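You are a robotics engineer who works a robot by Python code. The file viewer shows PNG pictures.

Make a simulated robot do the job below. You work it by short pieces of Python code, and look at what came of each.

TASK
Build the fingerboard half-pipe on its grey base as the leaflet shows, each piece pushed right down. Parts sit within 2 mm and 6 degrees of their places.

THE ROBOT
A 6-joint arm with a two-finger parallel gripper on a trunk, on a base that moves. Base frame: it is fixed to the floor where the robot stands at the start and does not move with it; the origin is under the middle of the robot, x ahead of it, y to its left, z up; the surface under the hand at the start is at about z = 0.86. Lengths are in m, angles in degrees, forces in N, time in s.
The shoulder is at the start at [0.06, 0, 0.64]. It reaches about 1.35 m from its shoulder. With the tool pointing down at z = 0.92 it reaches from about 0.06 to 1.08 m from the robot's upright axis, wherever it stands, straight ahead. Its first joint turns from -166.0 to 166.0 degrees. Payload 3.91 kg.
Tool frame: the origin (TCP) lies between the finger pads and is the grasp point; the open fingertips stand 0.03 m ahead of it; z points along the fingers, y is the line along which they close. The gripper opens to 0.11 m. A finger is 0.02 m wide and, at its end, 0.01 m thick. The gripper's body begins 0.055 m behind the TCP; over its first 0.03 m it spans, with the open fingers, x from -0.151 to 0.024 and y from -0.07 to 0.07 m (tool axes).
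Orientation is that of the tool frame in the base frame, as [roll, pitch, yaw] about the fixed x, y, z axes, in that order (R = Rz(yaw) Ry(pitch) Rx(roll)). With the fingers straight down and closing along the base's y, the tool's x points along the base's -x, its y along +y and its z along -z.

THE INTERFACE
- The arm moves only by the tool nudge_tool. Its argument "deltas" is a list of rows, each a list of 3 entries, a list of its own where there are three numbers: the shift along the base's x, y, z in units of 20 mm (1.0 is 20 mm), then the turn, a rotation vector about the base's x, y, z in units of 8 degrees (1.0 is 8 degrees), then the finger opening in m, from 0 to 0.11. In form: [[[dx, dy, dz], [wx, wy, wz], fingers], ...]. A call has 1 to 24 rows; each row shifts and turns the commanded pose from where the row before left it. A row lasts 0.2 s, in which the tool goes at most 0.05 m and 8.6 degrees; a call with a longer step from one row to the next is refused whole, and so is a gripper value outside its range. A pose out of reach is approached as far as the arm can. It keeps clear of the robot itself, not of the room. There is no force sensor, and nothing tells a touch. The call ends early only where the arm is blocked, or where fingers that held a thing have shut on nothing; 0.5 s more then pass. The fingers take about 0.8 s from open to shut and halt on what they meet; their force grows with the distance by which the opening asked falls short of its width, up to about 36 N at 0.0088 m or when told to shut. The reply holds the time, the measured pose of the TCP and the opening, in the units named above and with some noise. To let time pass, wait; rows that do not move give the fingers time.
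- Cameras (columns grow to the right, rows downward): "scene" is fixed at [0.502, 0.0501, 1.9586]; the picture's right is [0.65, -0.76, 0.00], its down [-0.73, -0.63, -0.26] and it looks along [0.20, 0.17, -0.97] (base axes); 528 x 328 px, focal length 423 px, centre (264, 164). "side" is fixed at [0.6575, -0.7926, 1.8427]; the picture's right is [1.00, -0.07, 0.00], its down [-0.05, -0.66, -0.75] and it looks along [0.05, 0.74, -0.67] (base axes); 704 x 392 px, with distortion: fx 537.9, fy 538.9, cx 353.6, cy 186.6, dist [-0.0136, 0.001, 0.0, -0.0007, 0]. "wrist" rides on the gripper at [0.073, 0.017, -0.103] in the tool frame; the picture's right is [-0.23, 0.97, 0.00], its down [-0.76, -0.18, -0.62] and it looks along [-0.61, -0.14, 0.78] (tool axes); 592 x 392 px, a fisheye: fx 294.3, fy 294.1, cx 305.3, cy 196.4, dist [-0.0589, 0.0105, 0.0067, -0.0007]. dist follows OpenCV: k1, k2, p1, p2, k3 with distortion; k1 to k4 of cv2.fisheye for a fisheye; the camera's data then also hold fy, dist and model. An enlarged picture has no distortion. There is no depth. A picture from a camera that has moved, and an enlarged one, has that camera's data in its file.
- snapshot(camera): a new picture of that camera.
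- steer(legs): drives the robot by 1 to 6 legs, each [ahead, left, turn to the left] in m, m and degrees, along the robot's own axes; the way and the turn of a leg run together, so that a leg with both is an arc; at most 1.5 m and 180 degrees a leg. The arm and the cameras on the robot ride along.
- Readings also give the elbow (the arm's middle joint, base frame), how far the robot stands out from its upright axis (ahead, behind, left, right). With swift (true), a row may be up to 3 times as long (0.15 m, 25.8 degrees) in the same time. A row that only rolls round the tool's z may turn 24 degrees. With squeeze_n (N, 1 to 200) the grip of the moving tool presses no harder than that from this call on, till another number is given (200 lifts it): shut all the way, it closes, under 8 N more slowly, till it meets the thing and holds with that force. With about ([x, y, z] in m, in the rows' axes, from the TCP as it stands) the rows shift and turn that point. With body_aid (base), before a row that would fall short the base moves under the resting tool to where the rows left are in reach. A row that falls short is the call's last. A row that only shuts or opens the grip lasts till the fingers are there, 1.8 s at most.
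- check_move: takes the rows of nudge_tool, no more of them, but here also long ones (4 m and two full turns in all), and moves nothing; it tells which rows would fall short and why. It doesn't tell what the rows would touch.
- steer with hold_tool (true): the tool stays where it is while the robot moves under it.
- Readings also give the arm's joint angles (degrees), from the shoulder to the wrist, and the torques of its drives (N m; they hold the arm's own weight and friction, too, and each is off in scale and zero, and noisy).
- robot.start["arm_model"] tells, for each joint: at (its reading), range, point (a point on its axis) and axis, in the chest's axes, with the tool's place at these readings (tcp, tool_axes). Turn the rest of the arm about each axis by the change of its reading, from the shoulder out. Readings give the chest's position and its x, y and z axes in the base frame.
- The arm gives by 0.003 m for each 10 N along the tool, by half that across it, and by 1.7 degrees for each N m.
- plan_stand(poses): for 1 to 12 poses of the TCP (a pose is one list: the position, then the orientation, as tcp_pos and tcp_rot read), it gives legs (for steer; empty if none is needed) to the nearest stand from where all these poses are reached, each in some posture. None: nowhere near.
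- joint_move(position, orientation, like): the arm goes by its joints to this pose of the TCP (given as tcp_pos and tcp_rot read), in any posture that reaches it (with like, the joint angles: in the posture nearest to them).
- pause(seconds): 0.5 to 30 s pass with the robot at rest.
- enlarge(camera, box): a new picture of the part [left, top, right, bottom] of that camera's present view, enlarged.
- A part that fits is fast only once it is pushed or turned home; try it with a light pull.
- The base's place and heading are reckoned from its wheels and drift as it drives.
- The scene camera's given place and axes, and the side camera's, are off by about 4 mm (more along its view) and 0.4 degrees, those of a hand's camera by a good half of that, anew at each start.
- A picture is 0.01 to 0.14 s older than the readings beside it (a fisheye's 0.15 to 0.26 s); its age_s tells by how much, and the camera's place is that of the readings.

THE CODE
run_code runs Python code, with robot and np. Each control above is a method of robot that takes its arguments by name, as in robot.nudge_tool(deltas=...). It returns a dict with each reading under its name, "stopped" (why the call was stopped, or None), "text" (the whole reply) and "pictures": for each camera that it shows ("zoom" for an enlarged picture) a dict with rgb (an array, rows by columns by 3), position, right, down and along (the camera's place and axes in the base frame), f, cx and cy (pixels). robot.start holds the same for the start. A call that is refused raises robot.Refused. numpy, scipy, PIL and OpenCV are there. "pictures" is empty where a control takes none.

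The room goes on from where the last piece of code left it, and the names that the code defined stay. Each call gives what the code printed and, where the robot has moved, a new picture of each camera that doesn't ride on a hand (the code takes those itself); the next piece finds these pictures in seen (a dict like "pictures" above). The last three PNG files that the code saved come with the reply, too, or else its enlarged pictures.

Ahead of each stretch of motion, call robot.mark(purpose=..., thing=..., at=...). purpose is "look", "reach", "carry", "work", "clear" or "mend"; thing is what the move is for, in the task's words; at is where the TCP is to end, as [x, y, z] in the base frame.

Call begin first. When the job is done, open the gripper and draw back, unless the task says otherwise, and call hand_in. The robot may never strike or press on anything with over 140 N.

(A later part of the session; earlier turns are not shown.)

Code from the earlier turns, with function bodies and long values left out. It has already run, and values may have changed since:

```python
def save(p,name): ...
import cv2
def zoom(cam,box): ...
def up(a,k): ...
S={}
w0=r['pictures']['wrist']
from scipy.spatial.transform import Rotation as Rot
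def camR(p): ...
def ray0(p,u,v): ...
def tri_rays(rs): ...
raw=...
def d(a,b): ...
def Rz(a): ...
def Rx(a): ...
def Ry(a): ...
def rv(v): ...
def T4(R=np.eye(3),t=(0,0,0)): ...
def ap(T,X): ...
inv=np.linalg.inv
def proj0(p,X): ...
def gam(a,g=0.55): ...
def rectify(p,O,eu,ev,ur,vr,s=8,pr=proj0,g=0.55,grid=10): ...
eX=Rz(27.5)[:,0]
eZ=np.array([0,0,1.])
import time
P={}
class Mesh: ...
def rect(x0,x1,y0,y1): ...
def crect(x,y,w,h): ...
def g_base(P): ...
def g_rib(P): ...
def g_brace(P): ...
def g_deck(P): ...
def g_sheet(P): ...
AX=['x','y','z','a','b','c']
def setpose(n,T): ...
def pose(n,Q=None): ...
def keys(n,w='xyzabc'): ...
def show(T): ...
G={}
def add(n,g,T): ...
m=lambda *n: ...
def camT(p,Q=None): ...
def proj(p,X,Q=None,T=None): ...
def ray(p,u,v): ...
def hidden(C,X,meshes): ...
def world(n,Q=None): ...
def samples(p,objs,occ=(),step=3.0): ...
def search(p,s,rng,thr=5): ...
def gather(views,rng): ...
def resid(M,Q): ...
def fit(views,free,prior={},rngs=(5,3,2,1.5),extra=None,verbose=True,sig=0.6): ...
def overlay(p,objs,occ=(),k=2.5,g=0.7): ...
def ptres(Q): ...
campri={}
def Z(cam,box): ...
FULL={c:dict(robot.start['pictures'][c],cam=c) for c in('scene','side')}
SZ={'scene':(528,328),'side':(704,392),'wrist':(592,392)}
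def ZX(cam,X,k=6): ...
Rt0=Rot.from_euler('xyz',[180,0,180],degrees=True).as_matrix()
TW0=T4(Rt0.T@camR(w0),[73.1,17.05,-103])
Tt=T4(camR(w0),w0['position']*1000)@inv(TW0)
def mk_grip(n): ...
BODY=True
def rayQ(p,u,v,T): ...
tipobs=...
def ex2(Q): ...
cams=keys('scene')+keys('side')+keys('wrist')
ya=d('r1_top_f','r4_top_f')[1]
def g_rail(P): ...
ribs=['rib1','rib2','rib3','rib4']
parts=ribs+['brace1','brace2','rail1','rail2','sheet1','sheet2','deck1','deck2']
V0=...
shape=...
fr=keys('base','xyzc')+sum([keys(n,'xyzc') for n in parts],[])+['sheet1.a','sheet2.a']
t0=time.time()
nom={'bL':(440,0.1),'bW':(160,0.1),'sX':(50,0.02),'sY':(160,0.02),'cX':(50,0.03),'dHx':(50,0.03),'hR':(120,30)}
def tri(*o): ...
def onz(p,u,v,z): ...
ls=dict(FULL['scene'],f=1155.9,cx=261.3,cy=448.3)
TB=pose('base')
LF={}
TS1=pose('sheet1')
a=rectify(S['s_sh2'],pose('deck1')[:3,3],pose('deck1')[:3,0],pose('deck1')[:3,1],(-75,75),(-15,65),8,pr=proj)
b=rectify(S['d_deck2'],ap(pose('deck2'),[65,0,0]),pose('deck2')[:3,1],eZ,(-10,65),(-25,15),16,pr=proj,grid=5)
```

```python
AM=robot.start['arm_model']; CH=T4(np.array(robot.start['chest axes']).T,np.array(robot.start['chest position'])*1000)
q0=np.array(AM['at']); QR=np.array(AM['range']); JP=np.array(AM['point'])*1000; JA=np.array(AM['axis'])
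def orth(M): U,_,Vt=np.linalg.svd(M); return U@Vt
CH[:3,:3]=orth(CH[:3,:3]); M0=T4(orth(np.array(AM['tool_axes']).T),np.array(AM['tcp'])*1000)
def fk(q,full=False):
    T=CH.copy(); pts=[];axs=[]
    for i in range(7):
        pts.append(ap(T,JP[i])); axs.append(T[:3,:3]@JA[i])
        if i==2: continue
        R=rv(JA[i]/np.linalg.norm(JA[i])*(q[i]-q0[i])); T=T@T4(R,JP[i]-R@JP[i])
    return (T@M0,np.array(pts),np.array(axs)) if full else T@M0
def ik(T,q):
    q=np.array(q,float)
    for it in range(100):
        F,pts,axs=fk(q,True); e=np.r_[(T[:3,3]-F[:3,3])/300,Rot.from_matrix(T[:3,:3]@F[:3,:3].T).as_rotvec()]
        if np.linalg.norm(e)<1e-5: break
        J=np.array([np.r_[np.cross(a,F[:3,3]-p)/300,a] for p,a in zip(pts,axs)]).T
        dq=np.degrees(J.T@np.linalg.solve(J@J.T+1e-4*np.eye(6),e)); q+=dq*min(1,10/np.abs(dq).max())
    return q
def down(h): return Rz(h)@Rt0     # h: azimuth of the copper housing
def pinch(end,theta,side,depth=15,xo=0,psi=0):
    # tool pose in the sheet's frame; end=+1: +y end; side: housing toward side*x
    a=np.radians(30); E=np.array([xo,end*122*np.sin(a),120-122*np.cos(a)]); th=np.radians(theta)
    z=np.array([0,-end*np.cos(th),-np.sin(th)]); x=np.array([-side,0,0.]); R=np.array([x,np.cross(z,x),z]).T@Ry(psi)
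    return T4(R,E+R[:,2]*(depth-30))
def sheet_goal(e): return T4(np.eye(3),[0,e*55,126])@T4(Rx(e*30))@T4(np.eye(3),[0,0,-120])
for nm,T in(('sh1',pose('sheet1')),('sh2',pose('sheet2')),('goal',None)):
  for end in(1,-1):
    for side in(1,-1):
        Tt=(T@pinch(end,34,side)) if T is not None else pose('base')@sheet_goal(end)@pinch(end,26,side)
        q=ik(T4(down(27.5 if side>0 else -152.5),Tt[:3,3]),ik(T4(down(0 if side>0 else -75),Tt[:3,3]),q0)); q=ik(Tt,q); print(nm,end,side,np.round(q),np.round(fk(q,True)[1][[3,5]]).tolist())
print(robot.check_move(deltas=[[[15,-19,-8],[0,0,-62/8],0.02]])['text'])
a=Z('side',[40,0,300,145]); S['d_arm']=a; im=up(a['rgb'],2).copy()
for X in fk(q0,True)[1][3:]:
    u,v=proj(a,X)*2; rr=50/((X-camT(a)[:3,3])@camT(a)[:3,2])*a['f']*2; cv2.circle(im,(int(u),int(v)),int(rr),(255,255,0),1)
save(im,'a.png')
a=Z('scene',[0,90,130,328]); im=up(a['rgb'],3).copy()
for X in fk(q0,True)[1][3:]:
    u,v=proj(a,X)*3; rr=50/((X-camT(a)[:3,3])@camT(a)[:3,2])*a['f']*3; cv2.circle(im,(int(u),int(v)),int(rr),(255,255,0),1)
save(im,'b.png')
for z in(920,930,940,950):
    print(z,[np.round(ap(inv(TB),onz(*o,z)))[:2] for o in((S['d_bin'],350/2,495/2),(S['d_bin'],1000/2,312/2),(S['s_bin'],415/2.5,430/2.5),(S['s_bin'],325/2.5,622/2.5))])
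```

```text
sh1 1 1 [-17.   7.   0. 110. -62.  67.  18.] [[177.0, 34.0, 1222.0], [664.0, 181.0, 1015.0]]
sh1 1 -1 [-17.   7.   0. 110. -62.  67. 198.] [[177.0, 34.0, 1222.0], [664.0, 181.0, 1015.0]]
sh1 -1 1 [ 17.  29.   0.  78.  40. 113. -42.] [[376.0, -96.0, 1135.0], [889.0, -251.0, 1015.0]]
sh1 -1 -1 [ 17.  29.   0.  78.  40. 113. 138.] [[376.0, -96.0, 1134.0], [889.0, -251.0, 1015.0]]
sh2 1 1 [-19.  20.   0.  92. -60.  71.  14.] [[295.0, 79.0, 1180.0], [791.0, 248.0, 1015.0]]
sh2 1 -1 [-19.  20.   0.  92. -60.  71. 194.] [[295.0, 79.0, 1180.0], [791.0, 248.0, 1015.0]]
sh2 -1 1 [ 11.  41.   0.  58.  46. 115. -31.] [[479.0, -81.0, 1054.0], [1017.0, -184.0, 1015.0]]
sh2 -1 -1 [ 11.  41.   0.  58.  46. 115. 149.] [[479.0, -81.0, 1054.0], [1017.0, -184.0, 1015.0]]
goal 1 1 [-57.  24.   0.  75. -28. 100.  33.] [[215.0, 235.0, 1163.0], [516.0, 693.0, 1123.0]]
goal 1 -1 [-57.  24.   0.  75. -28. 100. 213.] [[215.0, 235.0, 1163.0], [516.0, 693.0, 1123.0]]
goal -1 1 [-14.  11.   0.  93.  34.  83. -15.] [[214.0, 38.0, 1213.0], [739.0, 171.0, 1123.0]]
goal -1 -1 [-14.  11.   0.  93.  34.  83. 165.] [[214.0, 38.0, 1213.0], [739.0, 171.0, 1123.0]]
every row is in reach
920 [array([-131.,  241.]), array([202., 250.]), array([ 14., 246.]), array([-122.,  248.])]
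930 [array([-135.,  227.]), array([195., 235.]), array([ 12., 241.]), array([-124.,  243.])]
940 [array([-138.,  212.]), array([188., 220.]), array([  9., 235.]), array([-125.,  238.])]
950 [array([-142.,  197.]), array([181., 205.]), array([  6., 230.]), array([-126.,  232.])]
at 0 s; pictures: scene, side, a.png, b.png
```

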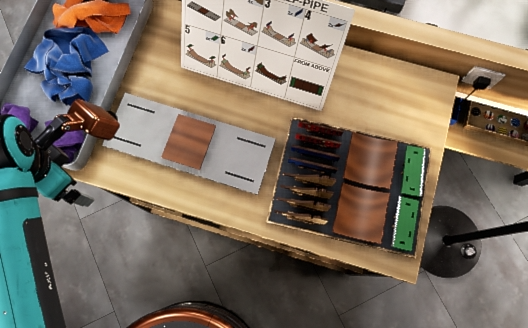

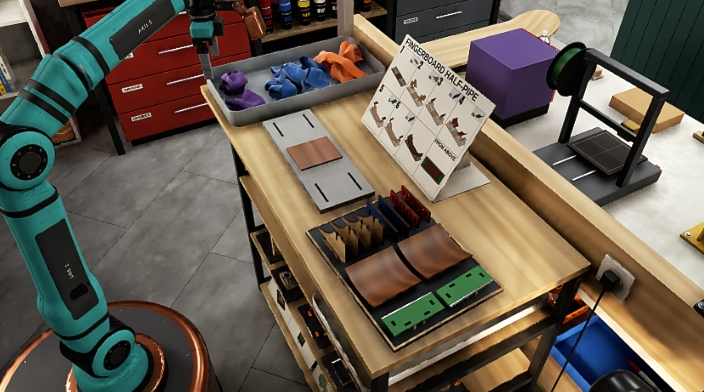

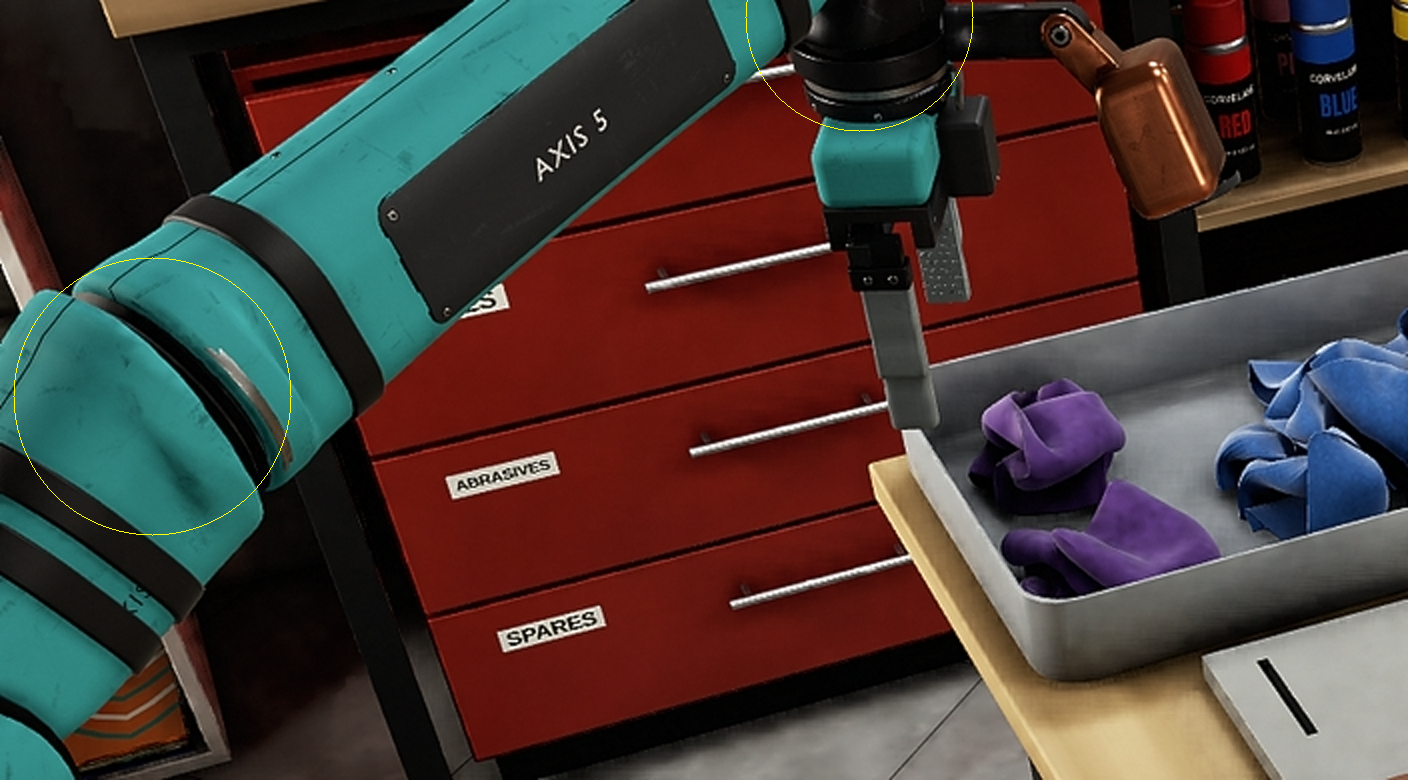

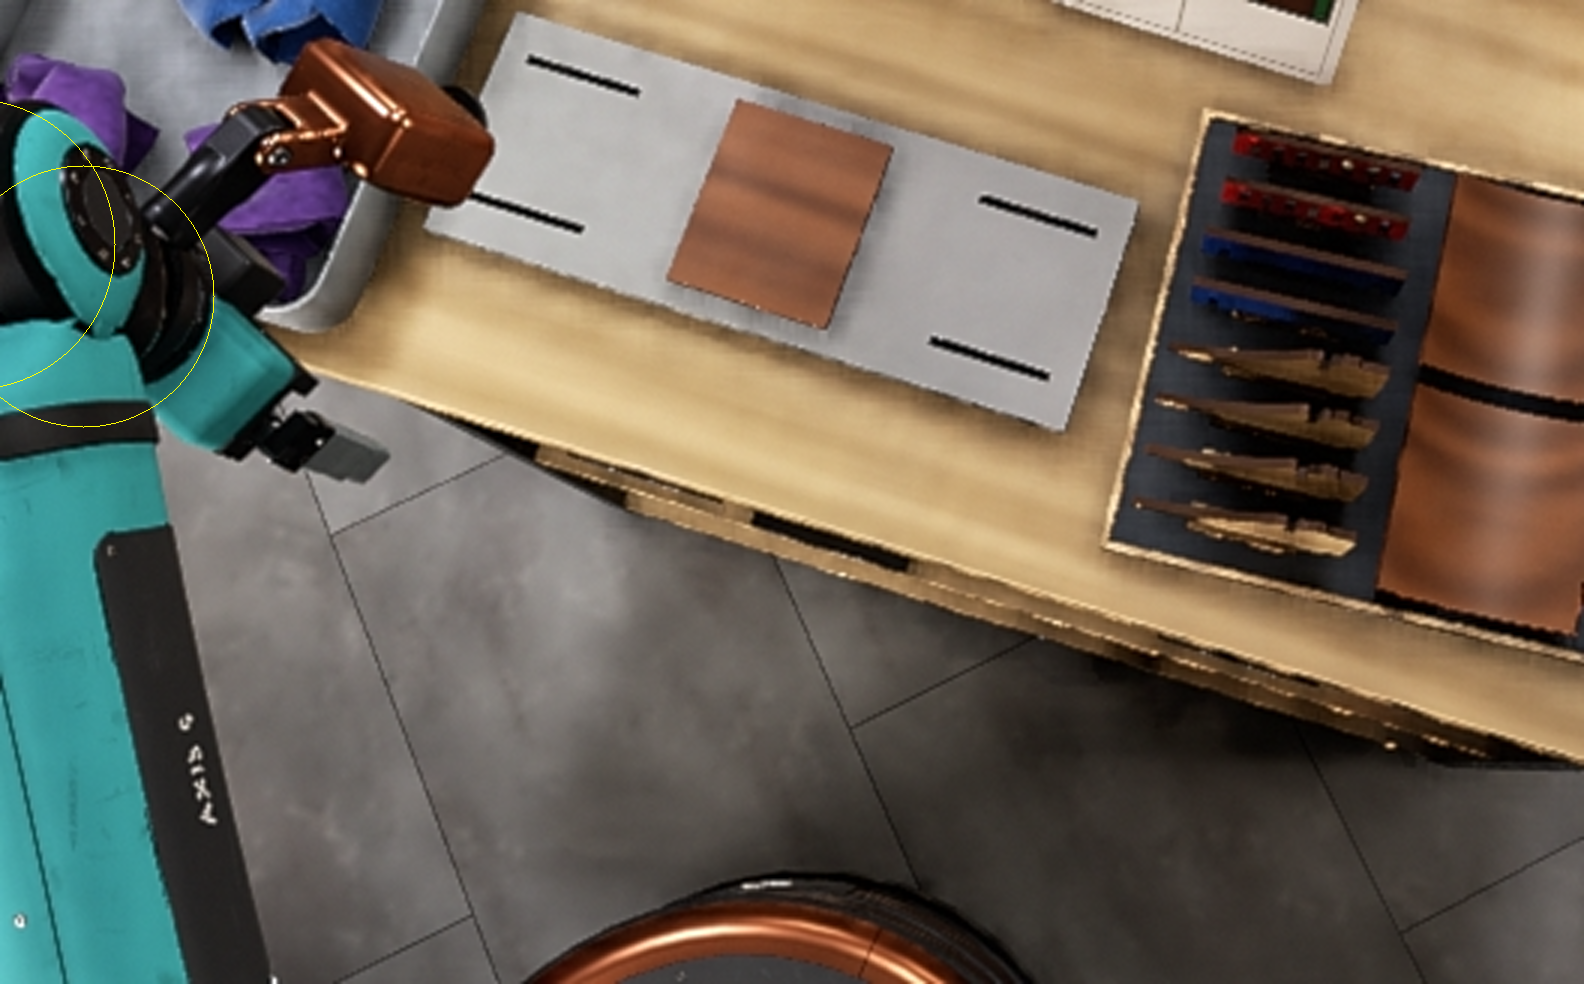

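```python
BODY=False; P.update(gBy=54,gCy=54,gBx=22.7,gB=54,dW=48.4,qTw=14,qTh=10)
def mk_grip(n):
    def g(P):
        m=Mesh(); w=P[n+'.w']/2; x=P['gW']/2
        for s in(-1,1):
            b=len(m.V)
            m.prism([[(s*w,P['gTip']),(s*(w+P['gT']),P['gTip']),(s*(w+P['gT']),P['gStep']),(s*(w+P['gT2']),P['gStep']-2),(s*(w+P['gT2']),-40),(s*w,-40)]],-x,x,0,edges=False)
            m.E+=[(b,b+6),(b,b+5),(b+6,b+11)]
            m.box(-13,13,s*(w-1),s*(w+17),-55,-40,edges=False)
        for bx in((-23.5,23.5,-56,56,-75,-52.5),(-26,26,-56,56,-120,-73),(-42,42,-42,42,-260,-115),(-153,-85,-38,38,-150,-55),(-55,-24,-25,25,-115,-62),(-100,-30,-18,18,-180,-145)): m.box(*bx,edges=False)
        return m.done()
    return g
G['st0']=mk_grip('st0')
Tcmd=pose('st0').copy(); Wcmd=110.; LOG=[]; qnow=q0.copy()
def rotv(Ra,Rb): return Rot.from_matrix(Rb@Ra.T).as_rotvec(degrees=True)
def sh(T,dz=0,v=(0,0,0)): T=T.copy(); T[:3,3]+=np.array(v)+[0,0,dz]; return T
def plan(wps,v=42,blend=40,wmax=8.3,acc=14,start=None):
    Ts=[Tcmd if start is None else start]+list(wps); n=len(Ts)-1
    v=np.broadcast_to(v,n).astype(float); blend=np.broadcast_to(blend,max(n-1,1))
    X=np.array([np.r_[T[:3,3],i] for i,T in enumerate(Ts)]); L=np.maximum(np.linalg.norm(np.diff(X[:,:3],axis=0),axis=1),1e-6)
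    pts=[X[0]]; t=np.linspace(0,1,101)[1:,None]
    for i in range(1,n):
        a=X[i]+(X[i-1]-X[i])*min(blend[i-1]/L[i-1],0.499); b=X[i]+(X[i+1]-X[i])*min(blend[i-1]/L[i],0.499)
        pts+=list(pts[-1]*(1-t)+a*t); pts+=list(a*(1-t)**2+2*t*(1-t)*X[i]+b*t*t)
    pts+=list(pts[-1]*(1-t)+X[-1]*t); pts=np.array(pts)
    RV=[rotv(Ts[i][:3,:3],Ts[i+1][:3,:3]) for i in range(n)]; A=np.r_[0,np.cumsum(np.linalg.norm(RV,axis=1))]
    dp=np.linalg.norm(np.diff(pts[:,:3],axis=0),axis=1); da=np.abs(np.diff(np.interp(pts[:,3],np.arange(n+1),A)))
    ds=np.maximum(np.maximum(dp,da*3),1e-9); seg=np.minimum(pts[:-1,3].astype(int),n-1)
    lim=ds/np.maximum(np.maximum(dp/v[seg],da/wmax),1e-12); sp=np.r_[0,np.minimum(lim[1:],lim[:-1]),0]
    for i in range(len(ds)): sp[i+1]=min(sp[i+1],np.sqrt(sp[i]**2+2*acc*ds[i]))
    for i in range(len(ds)-1,-1,-1): sp[i]=min(sp[i],np.sqrt(sp[i+1]**2+2*acc*ds[i]))
    tt=np.r_[0,np.cumsum(ds/np.maximum((sp[1:]+sp[:-1])/2,1e-6))]; N=max(1,int(np.ceil(tt[-1]))); out=[]
    for k in range(1,N+1):
        x=[np.interp(k/N*tt[-1],tt,pts[:,j]) for j in range(4)]; i=min(int(x[3]),n-1)
        out.append(T4(rv(RV[i]*(x[3]-i))@Ts[i][:3,:3],x[:3]))
    return out
def rows(path,w,start=None):
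    w=np.broadcast_to(w,len(path)); T=Tcmd if start is None else start; out=[]
    for Tn,wi in zip(path,w):
        out.append([((Tn[:3,3]-T[:3,3])/20).tolist(),(rotv(T[:3,:3],Tn[:3,:3])/8).tolist(),float(wi)/1000]); T=Tn
    return out
def Tread(r): return T4(Rot.from_euler('xyz',r['tcp_rot'],degrees=True).as_matrix(),np.array(r['tcp_pos'])*1000)
def diff(A,B): return np.round(np.r_[B[:3,3]-A[:3,3],rotv(A[:3,:3],B[:3,:3])],2)
def run(path,w=None,**kw):
    global Tcmd,Wcmd,last,qnow
    w=np.broadcast_to(Wcmd if w is None else w,len(path)); nc=int(np.ceil(len(path)/24))
    assert nc==1, len(path)
    last=robot.nudge_tool(deltas=rows(path,w),**kw); Tcmd=path[-1].copy(); Wcmd=float(w[-1]); qnow=np.array(last['joint angles'])
    LOG.append((Tcmd.copy(),{k:v for k,v in last.items() if k!='pictures'}))
    print('rows',len(path),'t',last['time_s'],'read-cmd',diff(Tcmd,Tread(last)),'w',last['width'],'tq',last['joint torques'])
    if last['stopped']: print(last['text']); raise RuntimeError('stopped: '+str(last['stopped']))
def mark(p,thing,T): robot.mark(purpose=p,thing=thing,at=[round(float(x)/1000,4) for x in T[:3,3]])
def Hgrasp(hrel,t): return T4(down(hrel),t)   # tool pose in a part's frame
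Grib={'L':Hgrasp(-90,[0,50,56]),'R':Hgrasp(90,[0,50,56])}
Tg=pose('rib1')@Grib['L']
pa=plan([sh(Tg,110),sh(Tg,60)],v=[45,30])
mark('reach','first rib',Tg)
run(pa,np.maximum(20,110-12*np.arange(1,len(pa)+1)))
print(last['text'],last['pictures'].keys())
NS=[0]; ST={}
def state():
    NS[0]+=1; n='st%d'%NS[0]; p=robot.snapshot(camera='wrist')['pictures']['wrist']
    T=T4(camR(p),p['position']*1000)@inv(TW0); setpose(n,T); G[n]=mk_grip(n); P[n+'.w']=last['width']*1000
    ST[n]=dict(T=T,cmd=Tcmd.copy(),read=Tread(last),full=p,q=qnow.copy()); print(n,'cam-cmd',diff(Tcmd,T)); return n
def fish(Xt):
    c=ap(inv(TW0@pose('wrist')),Xt); r=np.hypot(c[0],c[1]); th=np.arctan2(r,c[2]); k=w0['dist']; td=th*(1+k[0]*th**2+k[1]*th**4+k[2]*th**6+k[3]*th**8)
    return np.array([294.3*td*c[0]/r+305.3,294.1*td*c[1]/r+196.4])
def ZW(st,Xt,half=70):
    u,v=fish(Xt); u=np.clip(u,half,592-half); v=np.clip(v,half,392-half); p=Z('wrist',[u-half,v-half,u+half,v+half]); p['st']=st; p['step']=5; p['rs']=2; return p
st=state(); c=ap(pose('rib2'),[0,60,50])
S['w1']=ZW(st,[0,0,60],110); S['d1']=ZX('side',c+[0,0,30]); S['s1']=ZX('scene',c)
save(overlay(S['w1'],[st]+parts,k=2),'a.png'); save(overlay(S['d1'],[st]+parts,k=2),'b.png'); save(overlay(S['s1'],[st]+parts),'c.png')
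```

```text
rows 17 t 5.0 read-cmd [-0.93  0.85  2.47  0.18 -0.13  0.14] w 0.0198 tq [-0.51, -30.15, -0.48, -20.15, 0.19, 0.4, -0.07]
time_s: 5.0
tcp_pos: [0.6725, 0.0635, 0.9947]
tcp_rot: [179.8, -0.1, 117.7]
width: 0.0198
joint angles: [-5.9, 1.7, 0.0, 96.1, 0.1, 81.9, 68.2]
joint torques: [-0.51, -30.15, -0.48, -20.15, 0.19, 0.4, -0.07]
elbow: [0.1243, 0.0074, 1.231]
joints allow a turn about the tool's z of: [100.0, -240.0]
robot x, y, heading: [-0.001, -0.0019, 0.0]
stands out: [0.762, 0.305, 0.305, 0.305]
chest position: [0.0625, -0.0004, 0.6397]
chest axes: [[1.0, 0.0, -0.0032], [0.0, 1.0, -0.0002], [0.0032, 0.0002, 1.0]] dict_keys([])
st1 cam-cmd [ 1.24  0.01  1.17  0.1  -0.07  0.19]
at 5 s; pictures: scene, side, a.png, b.png, c.png
```

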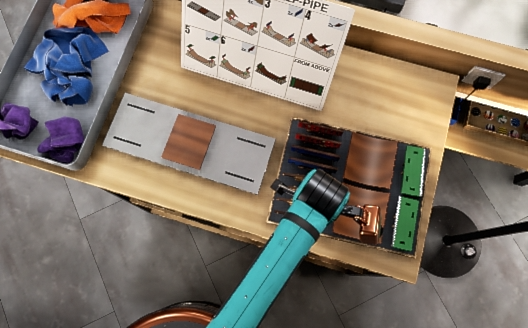

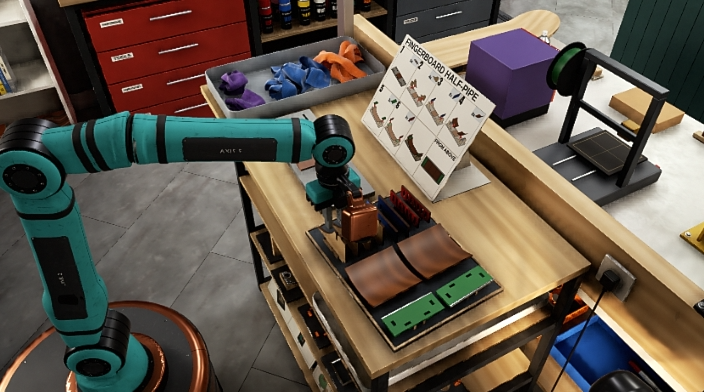

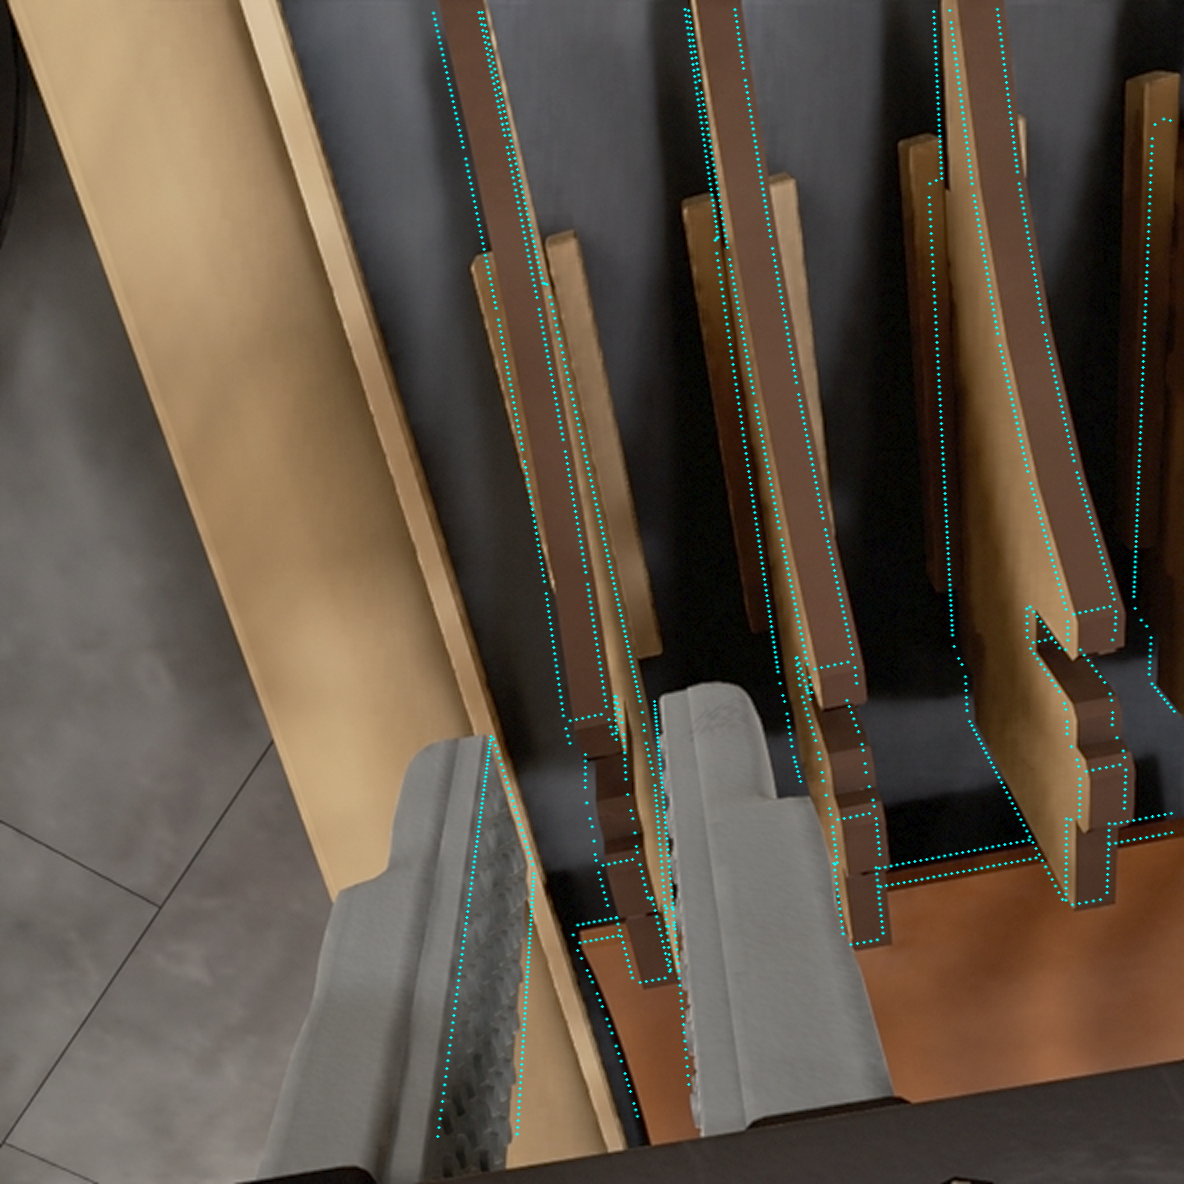

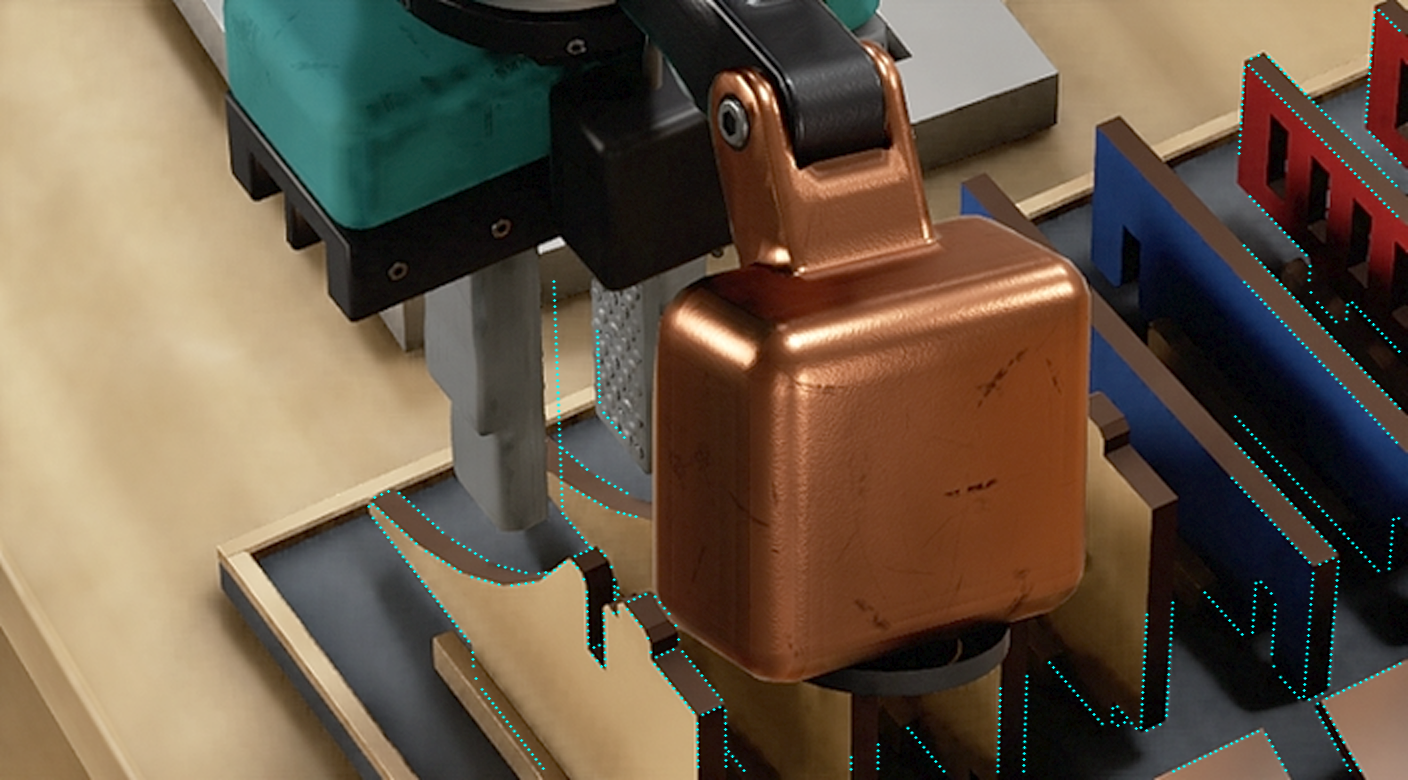

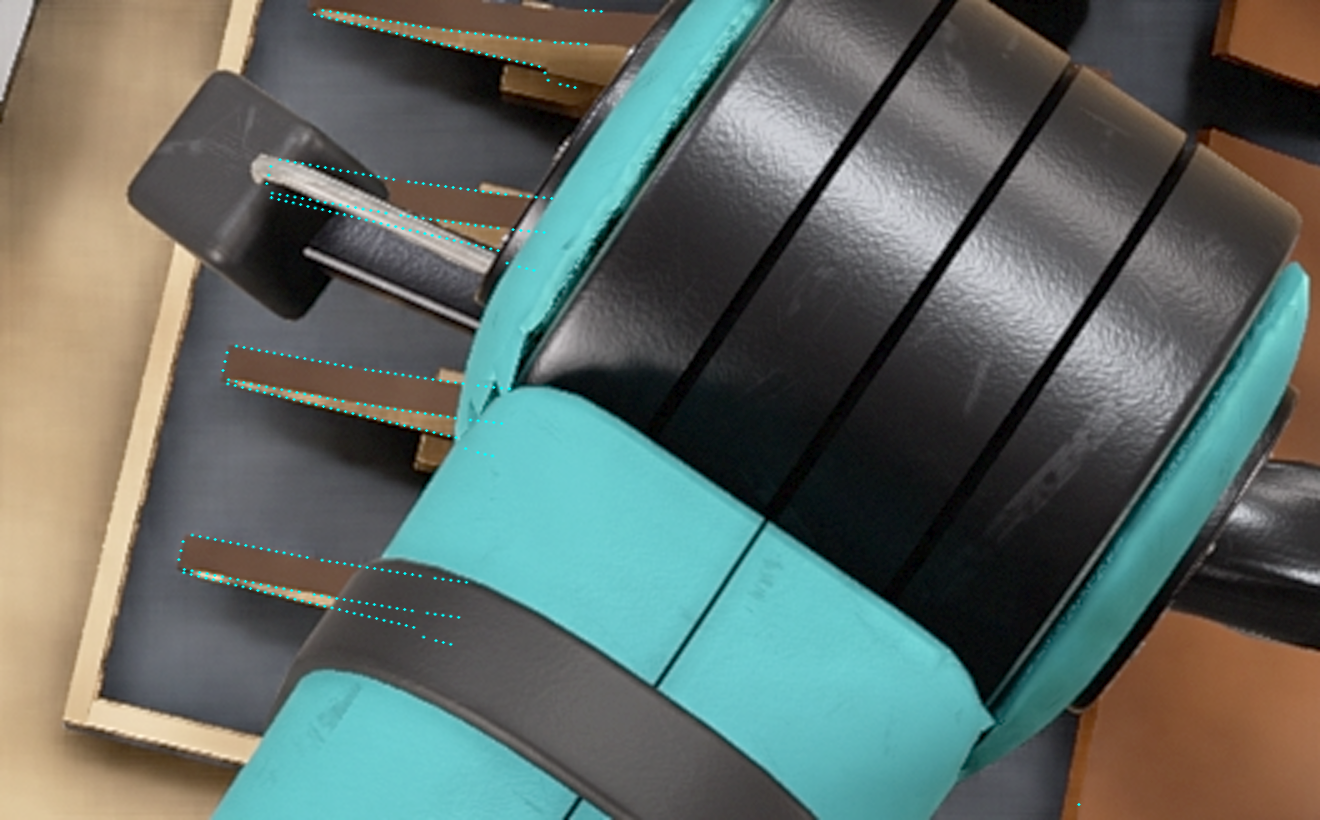

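```python
_mk=mk_grip
def mk_grip(n):
    g0=_mk(n)
    def g(P):
        m=g0(P); m.V=m.V.tolist(); m.box(76,104,2,38,-140,-106,edges=False); return m.done()
    return g
def mk_arm(st):
    F,pts,axs=fk(ST[st]['q'],True); y=axs[5]; x=axs[4]; T=T4(orth(np.array([x,y,np.cross(x,y)]).T),pts[5])
    add(st+'arm',lambda P: Mesh().box(-560,55,-56,56,-56,56,edges=False).done(),T); return st+'arm'
G['st0']=mk_grip('st0');G['st1']=mk_grip('st1'); ST['st0']=dict(T=pose('st0'),cmd=pose('st0'),q=q0)
def stprior(st,sp=2.0,sr=0.3):
    T=ST[st]['T']; e=Rot.from_matrix(T[:3,:3]).as_euler('xyz',degrees=True)
    return {st+'.'+k:(v,s) for k,v,s in zip(AX,list(T[:3,3])+list(e),[sp]*3+[sr]*3)}
S['w1b']=ZW(st,[60,20,60],90)
fit([(S['w1'],parts,[st]),(S['w1b'],parts,[st])],keys(st),stprior(st),rngs=(4,3,2,1.5))
print(diff(ST[st]['T'],pose(st)))
V1=[(S['w1'],parts+[st],[]),(S['w1b'],parts,[st]),(S['d1'],[st],parts),(S['w0'],['base','st0'],[]),(S['d_f'],['st0'],[])]
sd=fit(V1,keys(st)+keys('st0')+keys('wrist')+['gW',st+'.w'],{**stprior(st,2,0.1),**stprior('st0',2,0.1),**campri},rngs=(3,2,1.5))
print(diff(ST[st]['T'],pose(st)),diff(ST['st0']['T'],pose('st0')),show(pose('wrist')),P['gW'],P[st+'.w']); print({k:round(v,2) for k,v in sd.items()})
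print('vis-cmd',diff(Tcmd,pose(st)))
save(overlay(S['w1'],[st]+parts,k=2),'a.png'); save(overlay(S['d1'],[st]+parts,k=2),'b.png'); save(overlay(S['w0'],['st0','base'],k=2),'c.png')
```

```text
n 1874 med |r| px 0.137
[-1.56  0.74 -0.29 -0.03  0.07 -0.15]
n 3061 med |r| px 0.136
[-1.8   1.29 -0.08  0.03  0.05 -0.03] [ 0.16  0.41 -0.83 -0.01  0.05  0.07] [ 0.28  0.21 -2.67 -0.05 -0.25  0.08] 19.23406231148138 21.042412913907086
{'st1.x': np.float64(0.03), 'st1.y': np.float64(0.05), 'st1.z': np.float64(0.1), 'st1.a': np.float64(0.03), 'st1.b': np.float64(0.05), 'st1.c': np.float64(0.03), 'st0.x': np.float64(0.09), 'st0.y': np.float64(0.42), 'st0.z': np.float64(0.18), 'st0.a': np.float64(0.06), 'st0.b': np.float64(0.04), 'st0.c': np.float64(0.04), 'wrist.x': np.float64(0.08), 'wrist.y': np.float64(0.12), 'wrist.z': np.float64(0.08), 'wrist.a': np.float64(0.04), 'wrist.b': np.float64(0.03), 'wrist.c': np.float64(0.03), 'gW': np.float64(0.04), 'st1.w': np.float64(0.04)}
vis-cmd [-0.56  1.3   1.09  0.13 -0.02  0.15]
at 5 s; pictures: a.png, b.png, c.png
```

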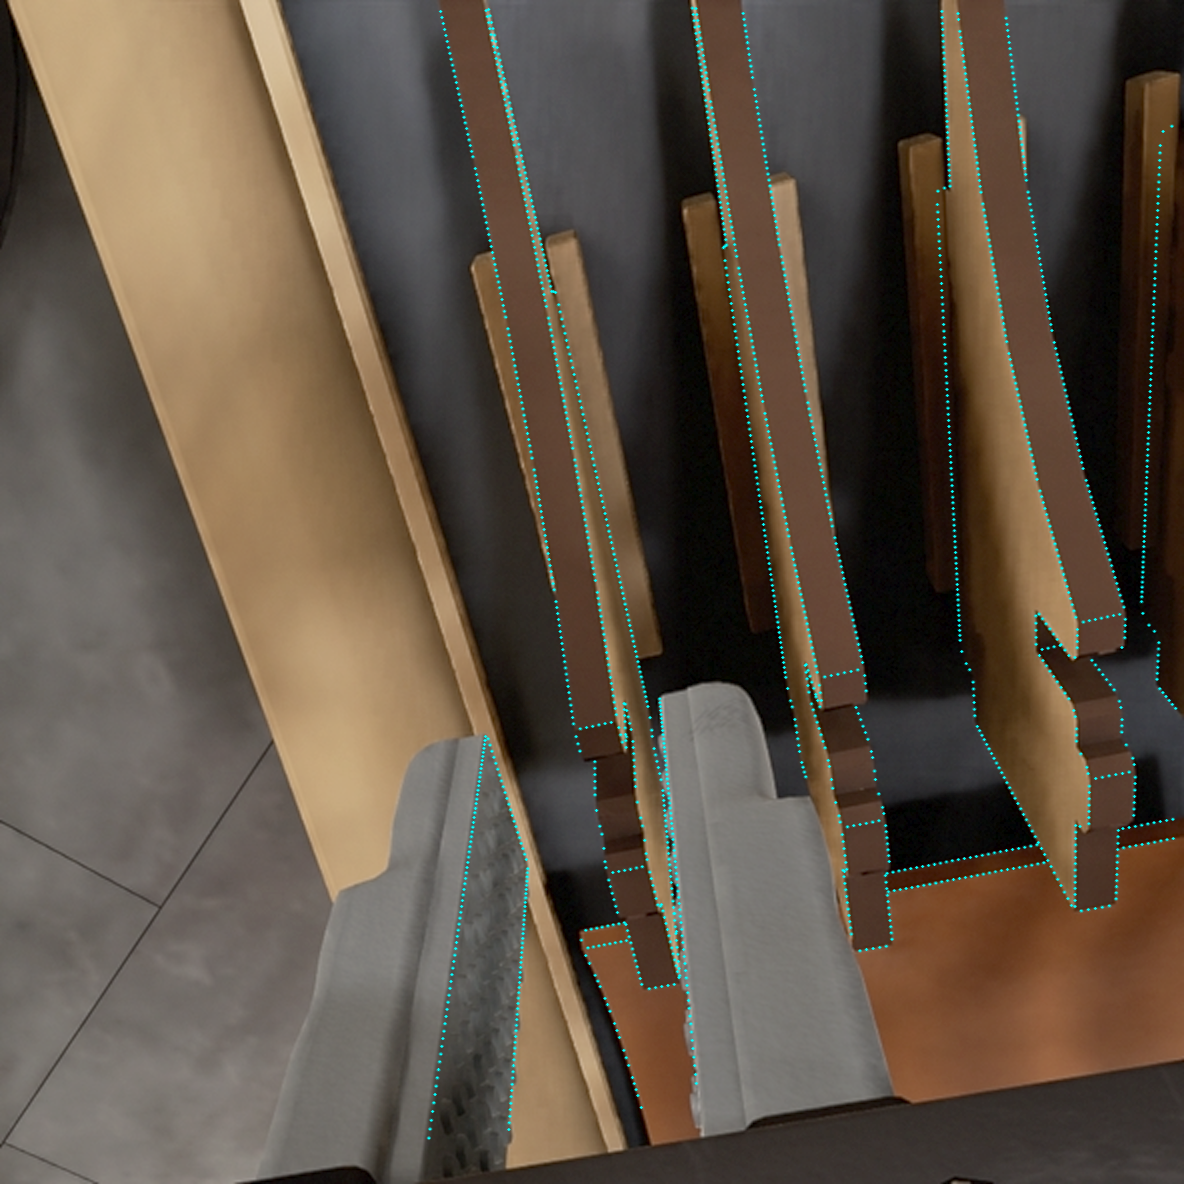

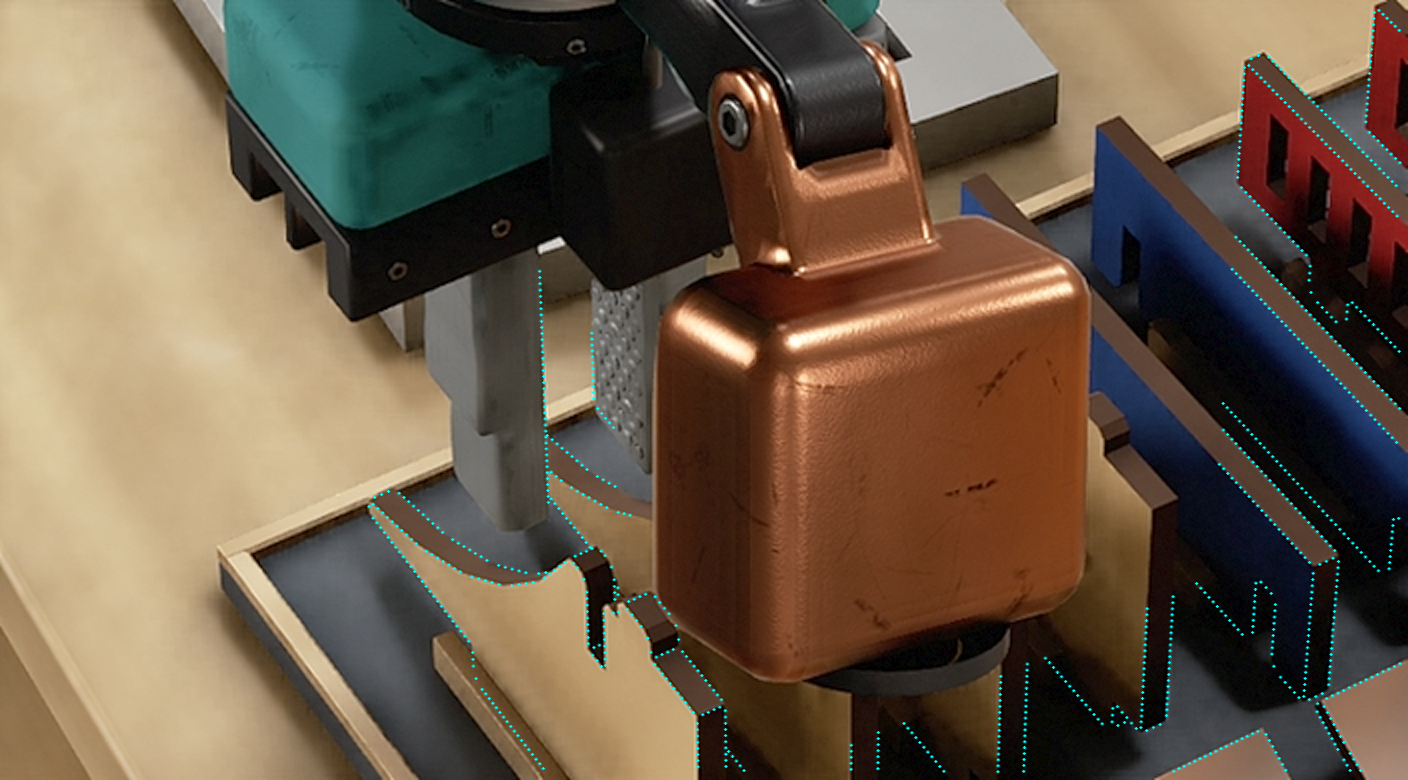

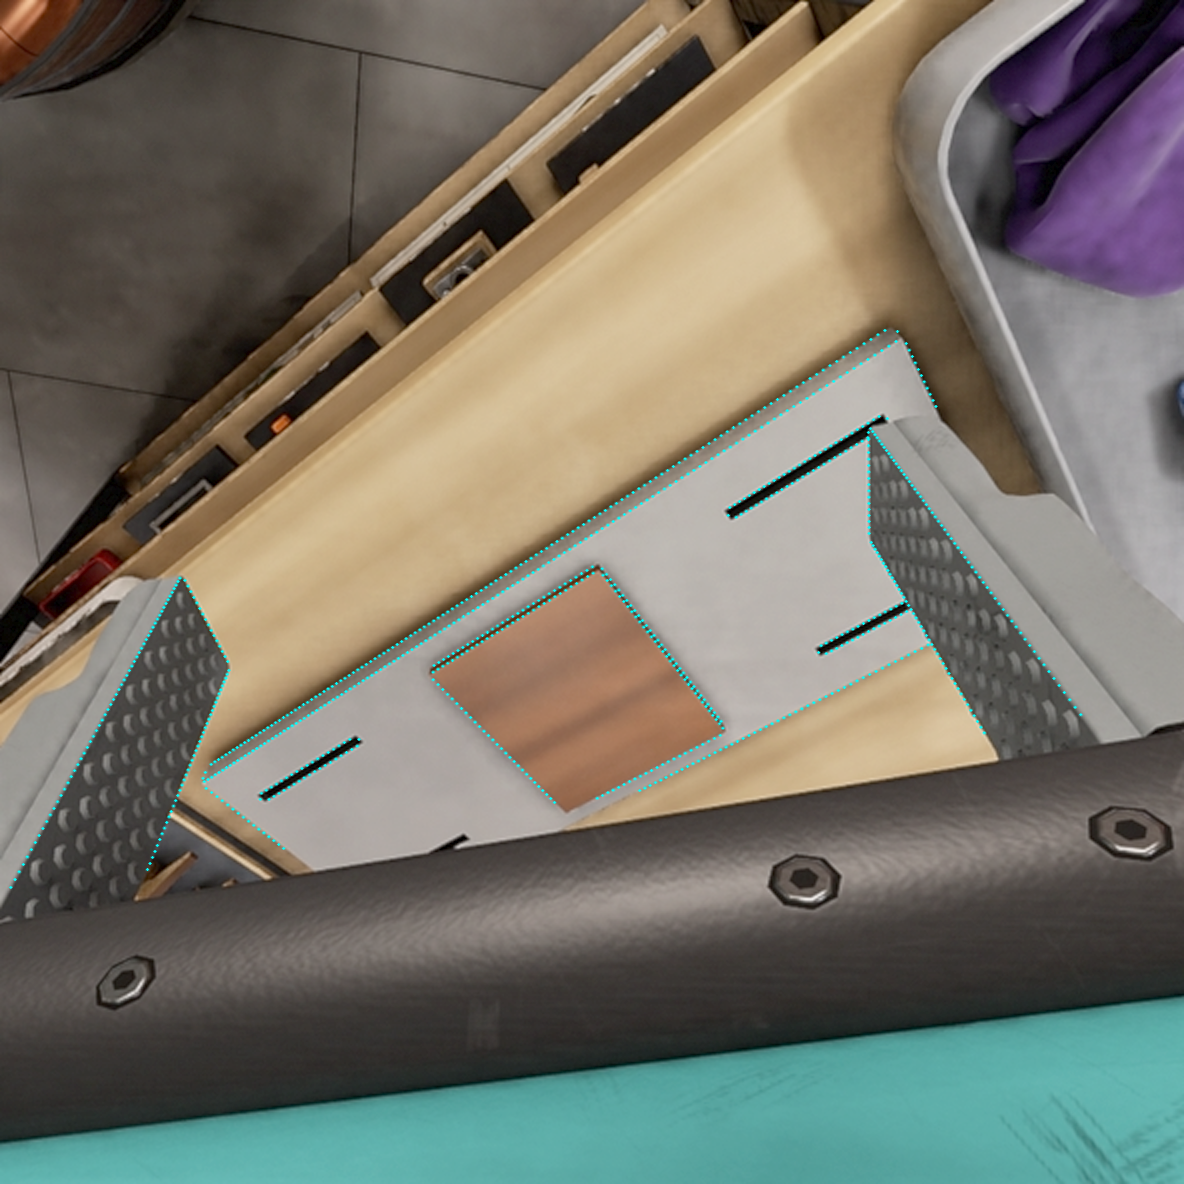

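```python
P['st0.w']=111
sd=fit(V1,keys(st)+keys('st0')+keys('wrist')+['gW',st+'.w'],{**stprior(st,2,0.1),**stprior('st0',2,0.1),**campri},rngs=(3,2,1.5))
print(diff(ST[st]['T'],pose(st)),diff(ST['st0']['T'],pose('st0')),show(pose('wrist')),P['gW'],P[st+'.w'])
print('vis-cmd',diff(Tcmd,pose(st)))
Tcmd=pose(st).copy()
pa=plan([Tg],v=22,acc=10)
run(pa+[Tg],[20]*len(pa)+[0])
st=state(); P[st+'.w']+=1; setpose(st,Tcmd)
wa=ZW(st,[20,10,50],110); da=ZX('side',ap(pose('rib1'),[0,60,40]))
others=[n for n in parts if n!='rib1']
fit([(wa,others,[st,'rib1'])],keys(st),stprior(st),rngs=(4,3,2,1.5))
print('vis-cmd',diff(Tcmd,pose(st)),'vis-cam',diff(ST[st]['T'],pose(st)))
T0=pose('rib1')
fit([(wa,['rib1'],[st]+others),(da,['rib1'],[st]+others)],keys('rib1'),rngs=(3,2,1.5))
print('rib moved',diff(T0,pose('rib1')),'tool in rib',show(inv(pose('rib1'))@pose(st)))
save(overlay(wa,[st]+parts,k=2),'a.png'); save(overlay(da,[st]+parts,k=2),'b.png')
```

```text
n 3056 med |r| px 0.122
[-1.68  0.69 -1.25  0.    0.01 -0.05] [ 0.22  0.9  -1.32 -0.07  0.01  0.01] [ 0.28  0.44 -3.99 -0.04 -0.25  0.05] 19.323039897948497 21.21239051746882
vis-cmd [-0.44  0.7  -0.08  0.1  -0.06  0.13]
rows 6 t 6.8 read-cmd [-0.23 -0.95  2.97  0.23 -0.22  0.14] w 0.0053 tq [0.33, -30.52, -0.58, -18.55, 0.28, 0.75, -0.07]
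st2 cam-cmd [-0.47 -1.02  1.19  0.04 -0.21  0.14]
n 577 med |r| px 0.134
vis-cmd [-0.55 -0.84  0.85  0.19 -0.08  0.14] vis-cam [-0.09  0.18 -0.34  0.15  0.13  0.  ]
n 336 med |r| px 0.123
rib moved [-0.6   0.71 -1.45  0.69 -0.37  0.18] tool in rib [   0.14   49.05   57.92 -179.51    0.31   89.96]
at 7 s; pictures: scene, side, a.png, b.png
```

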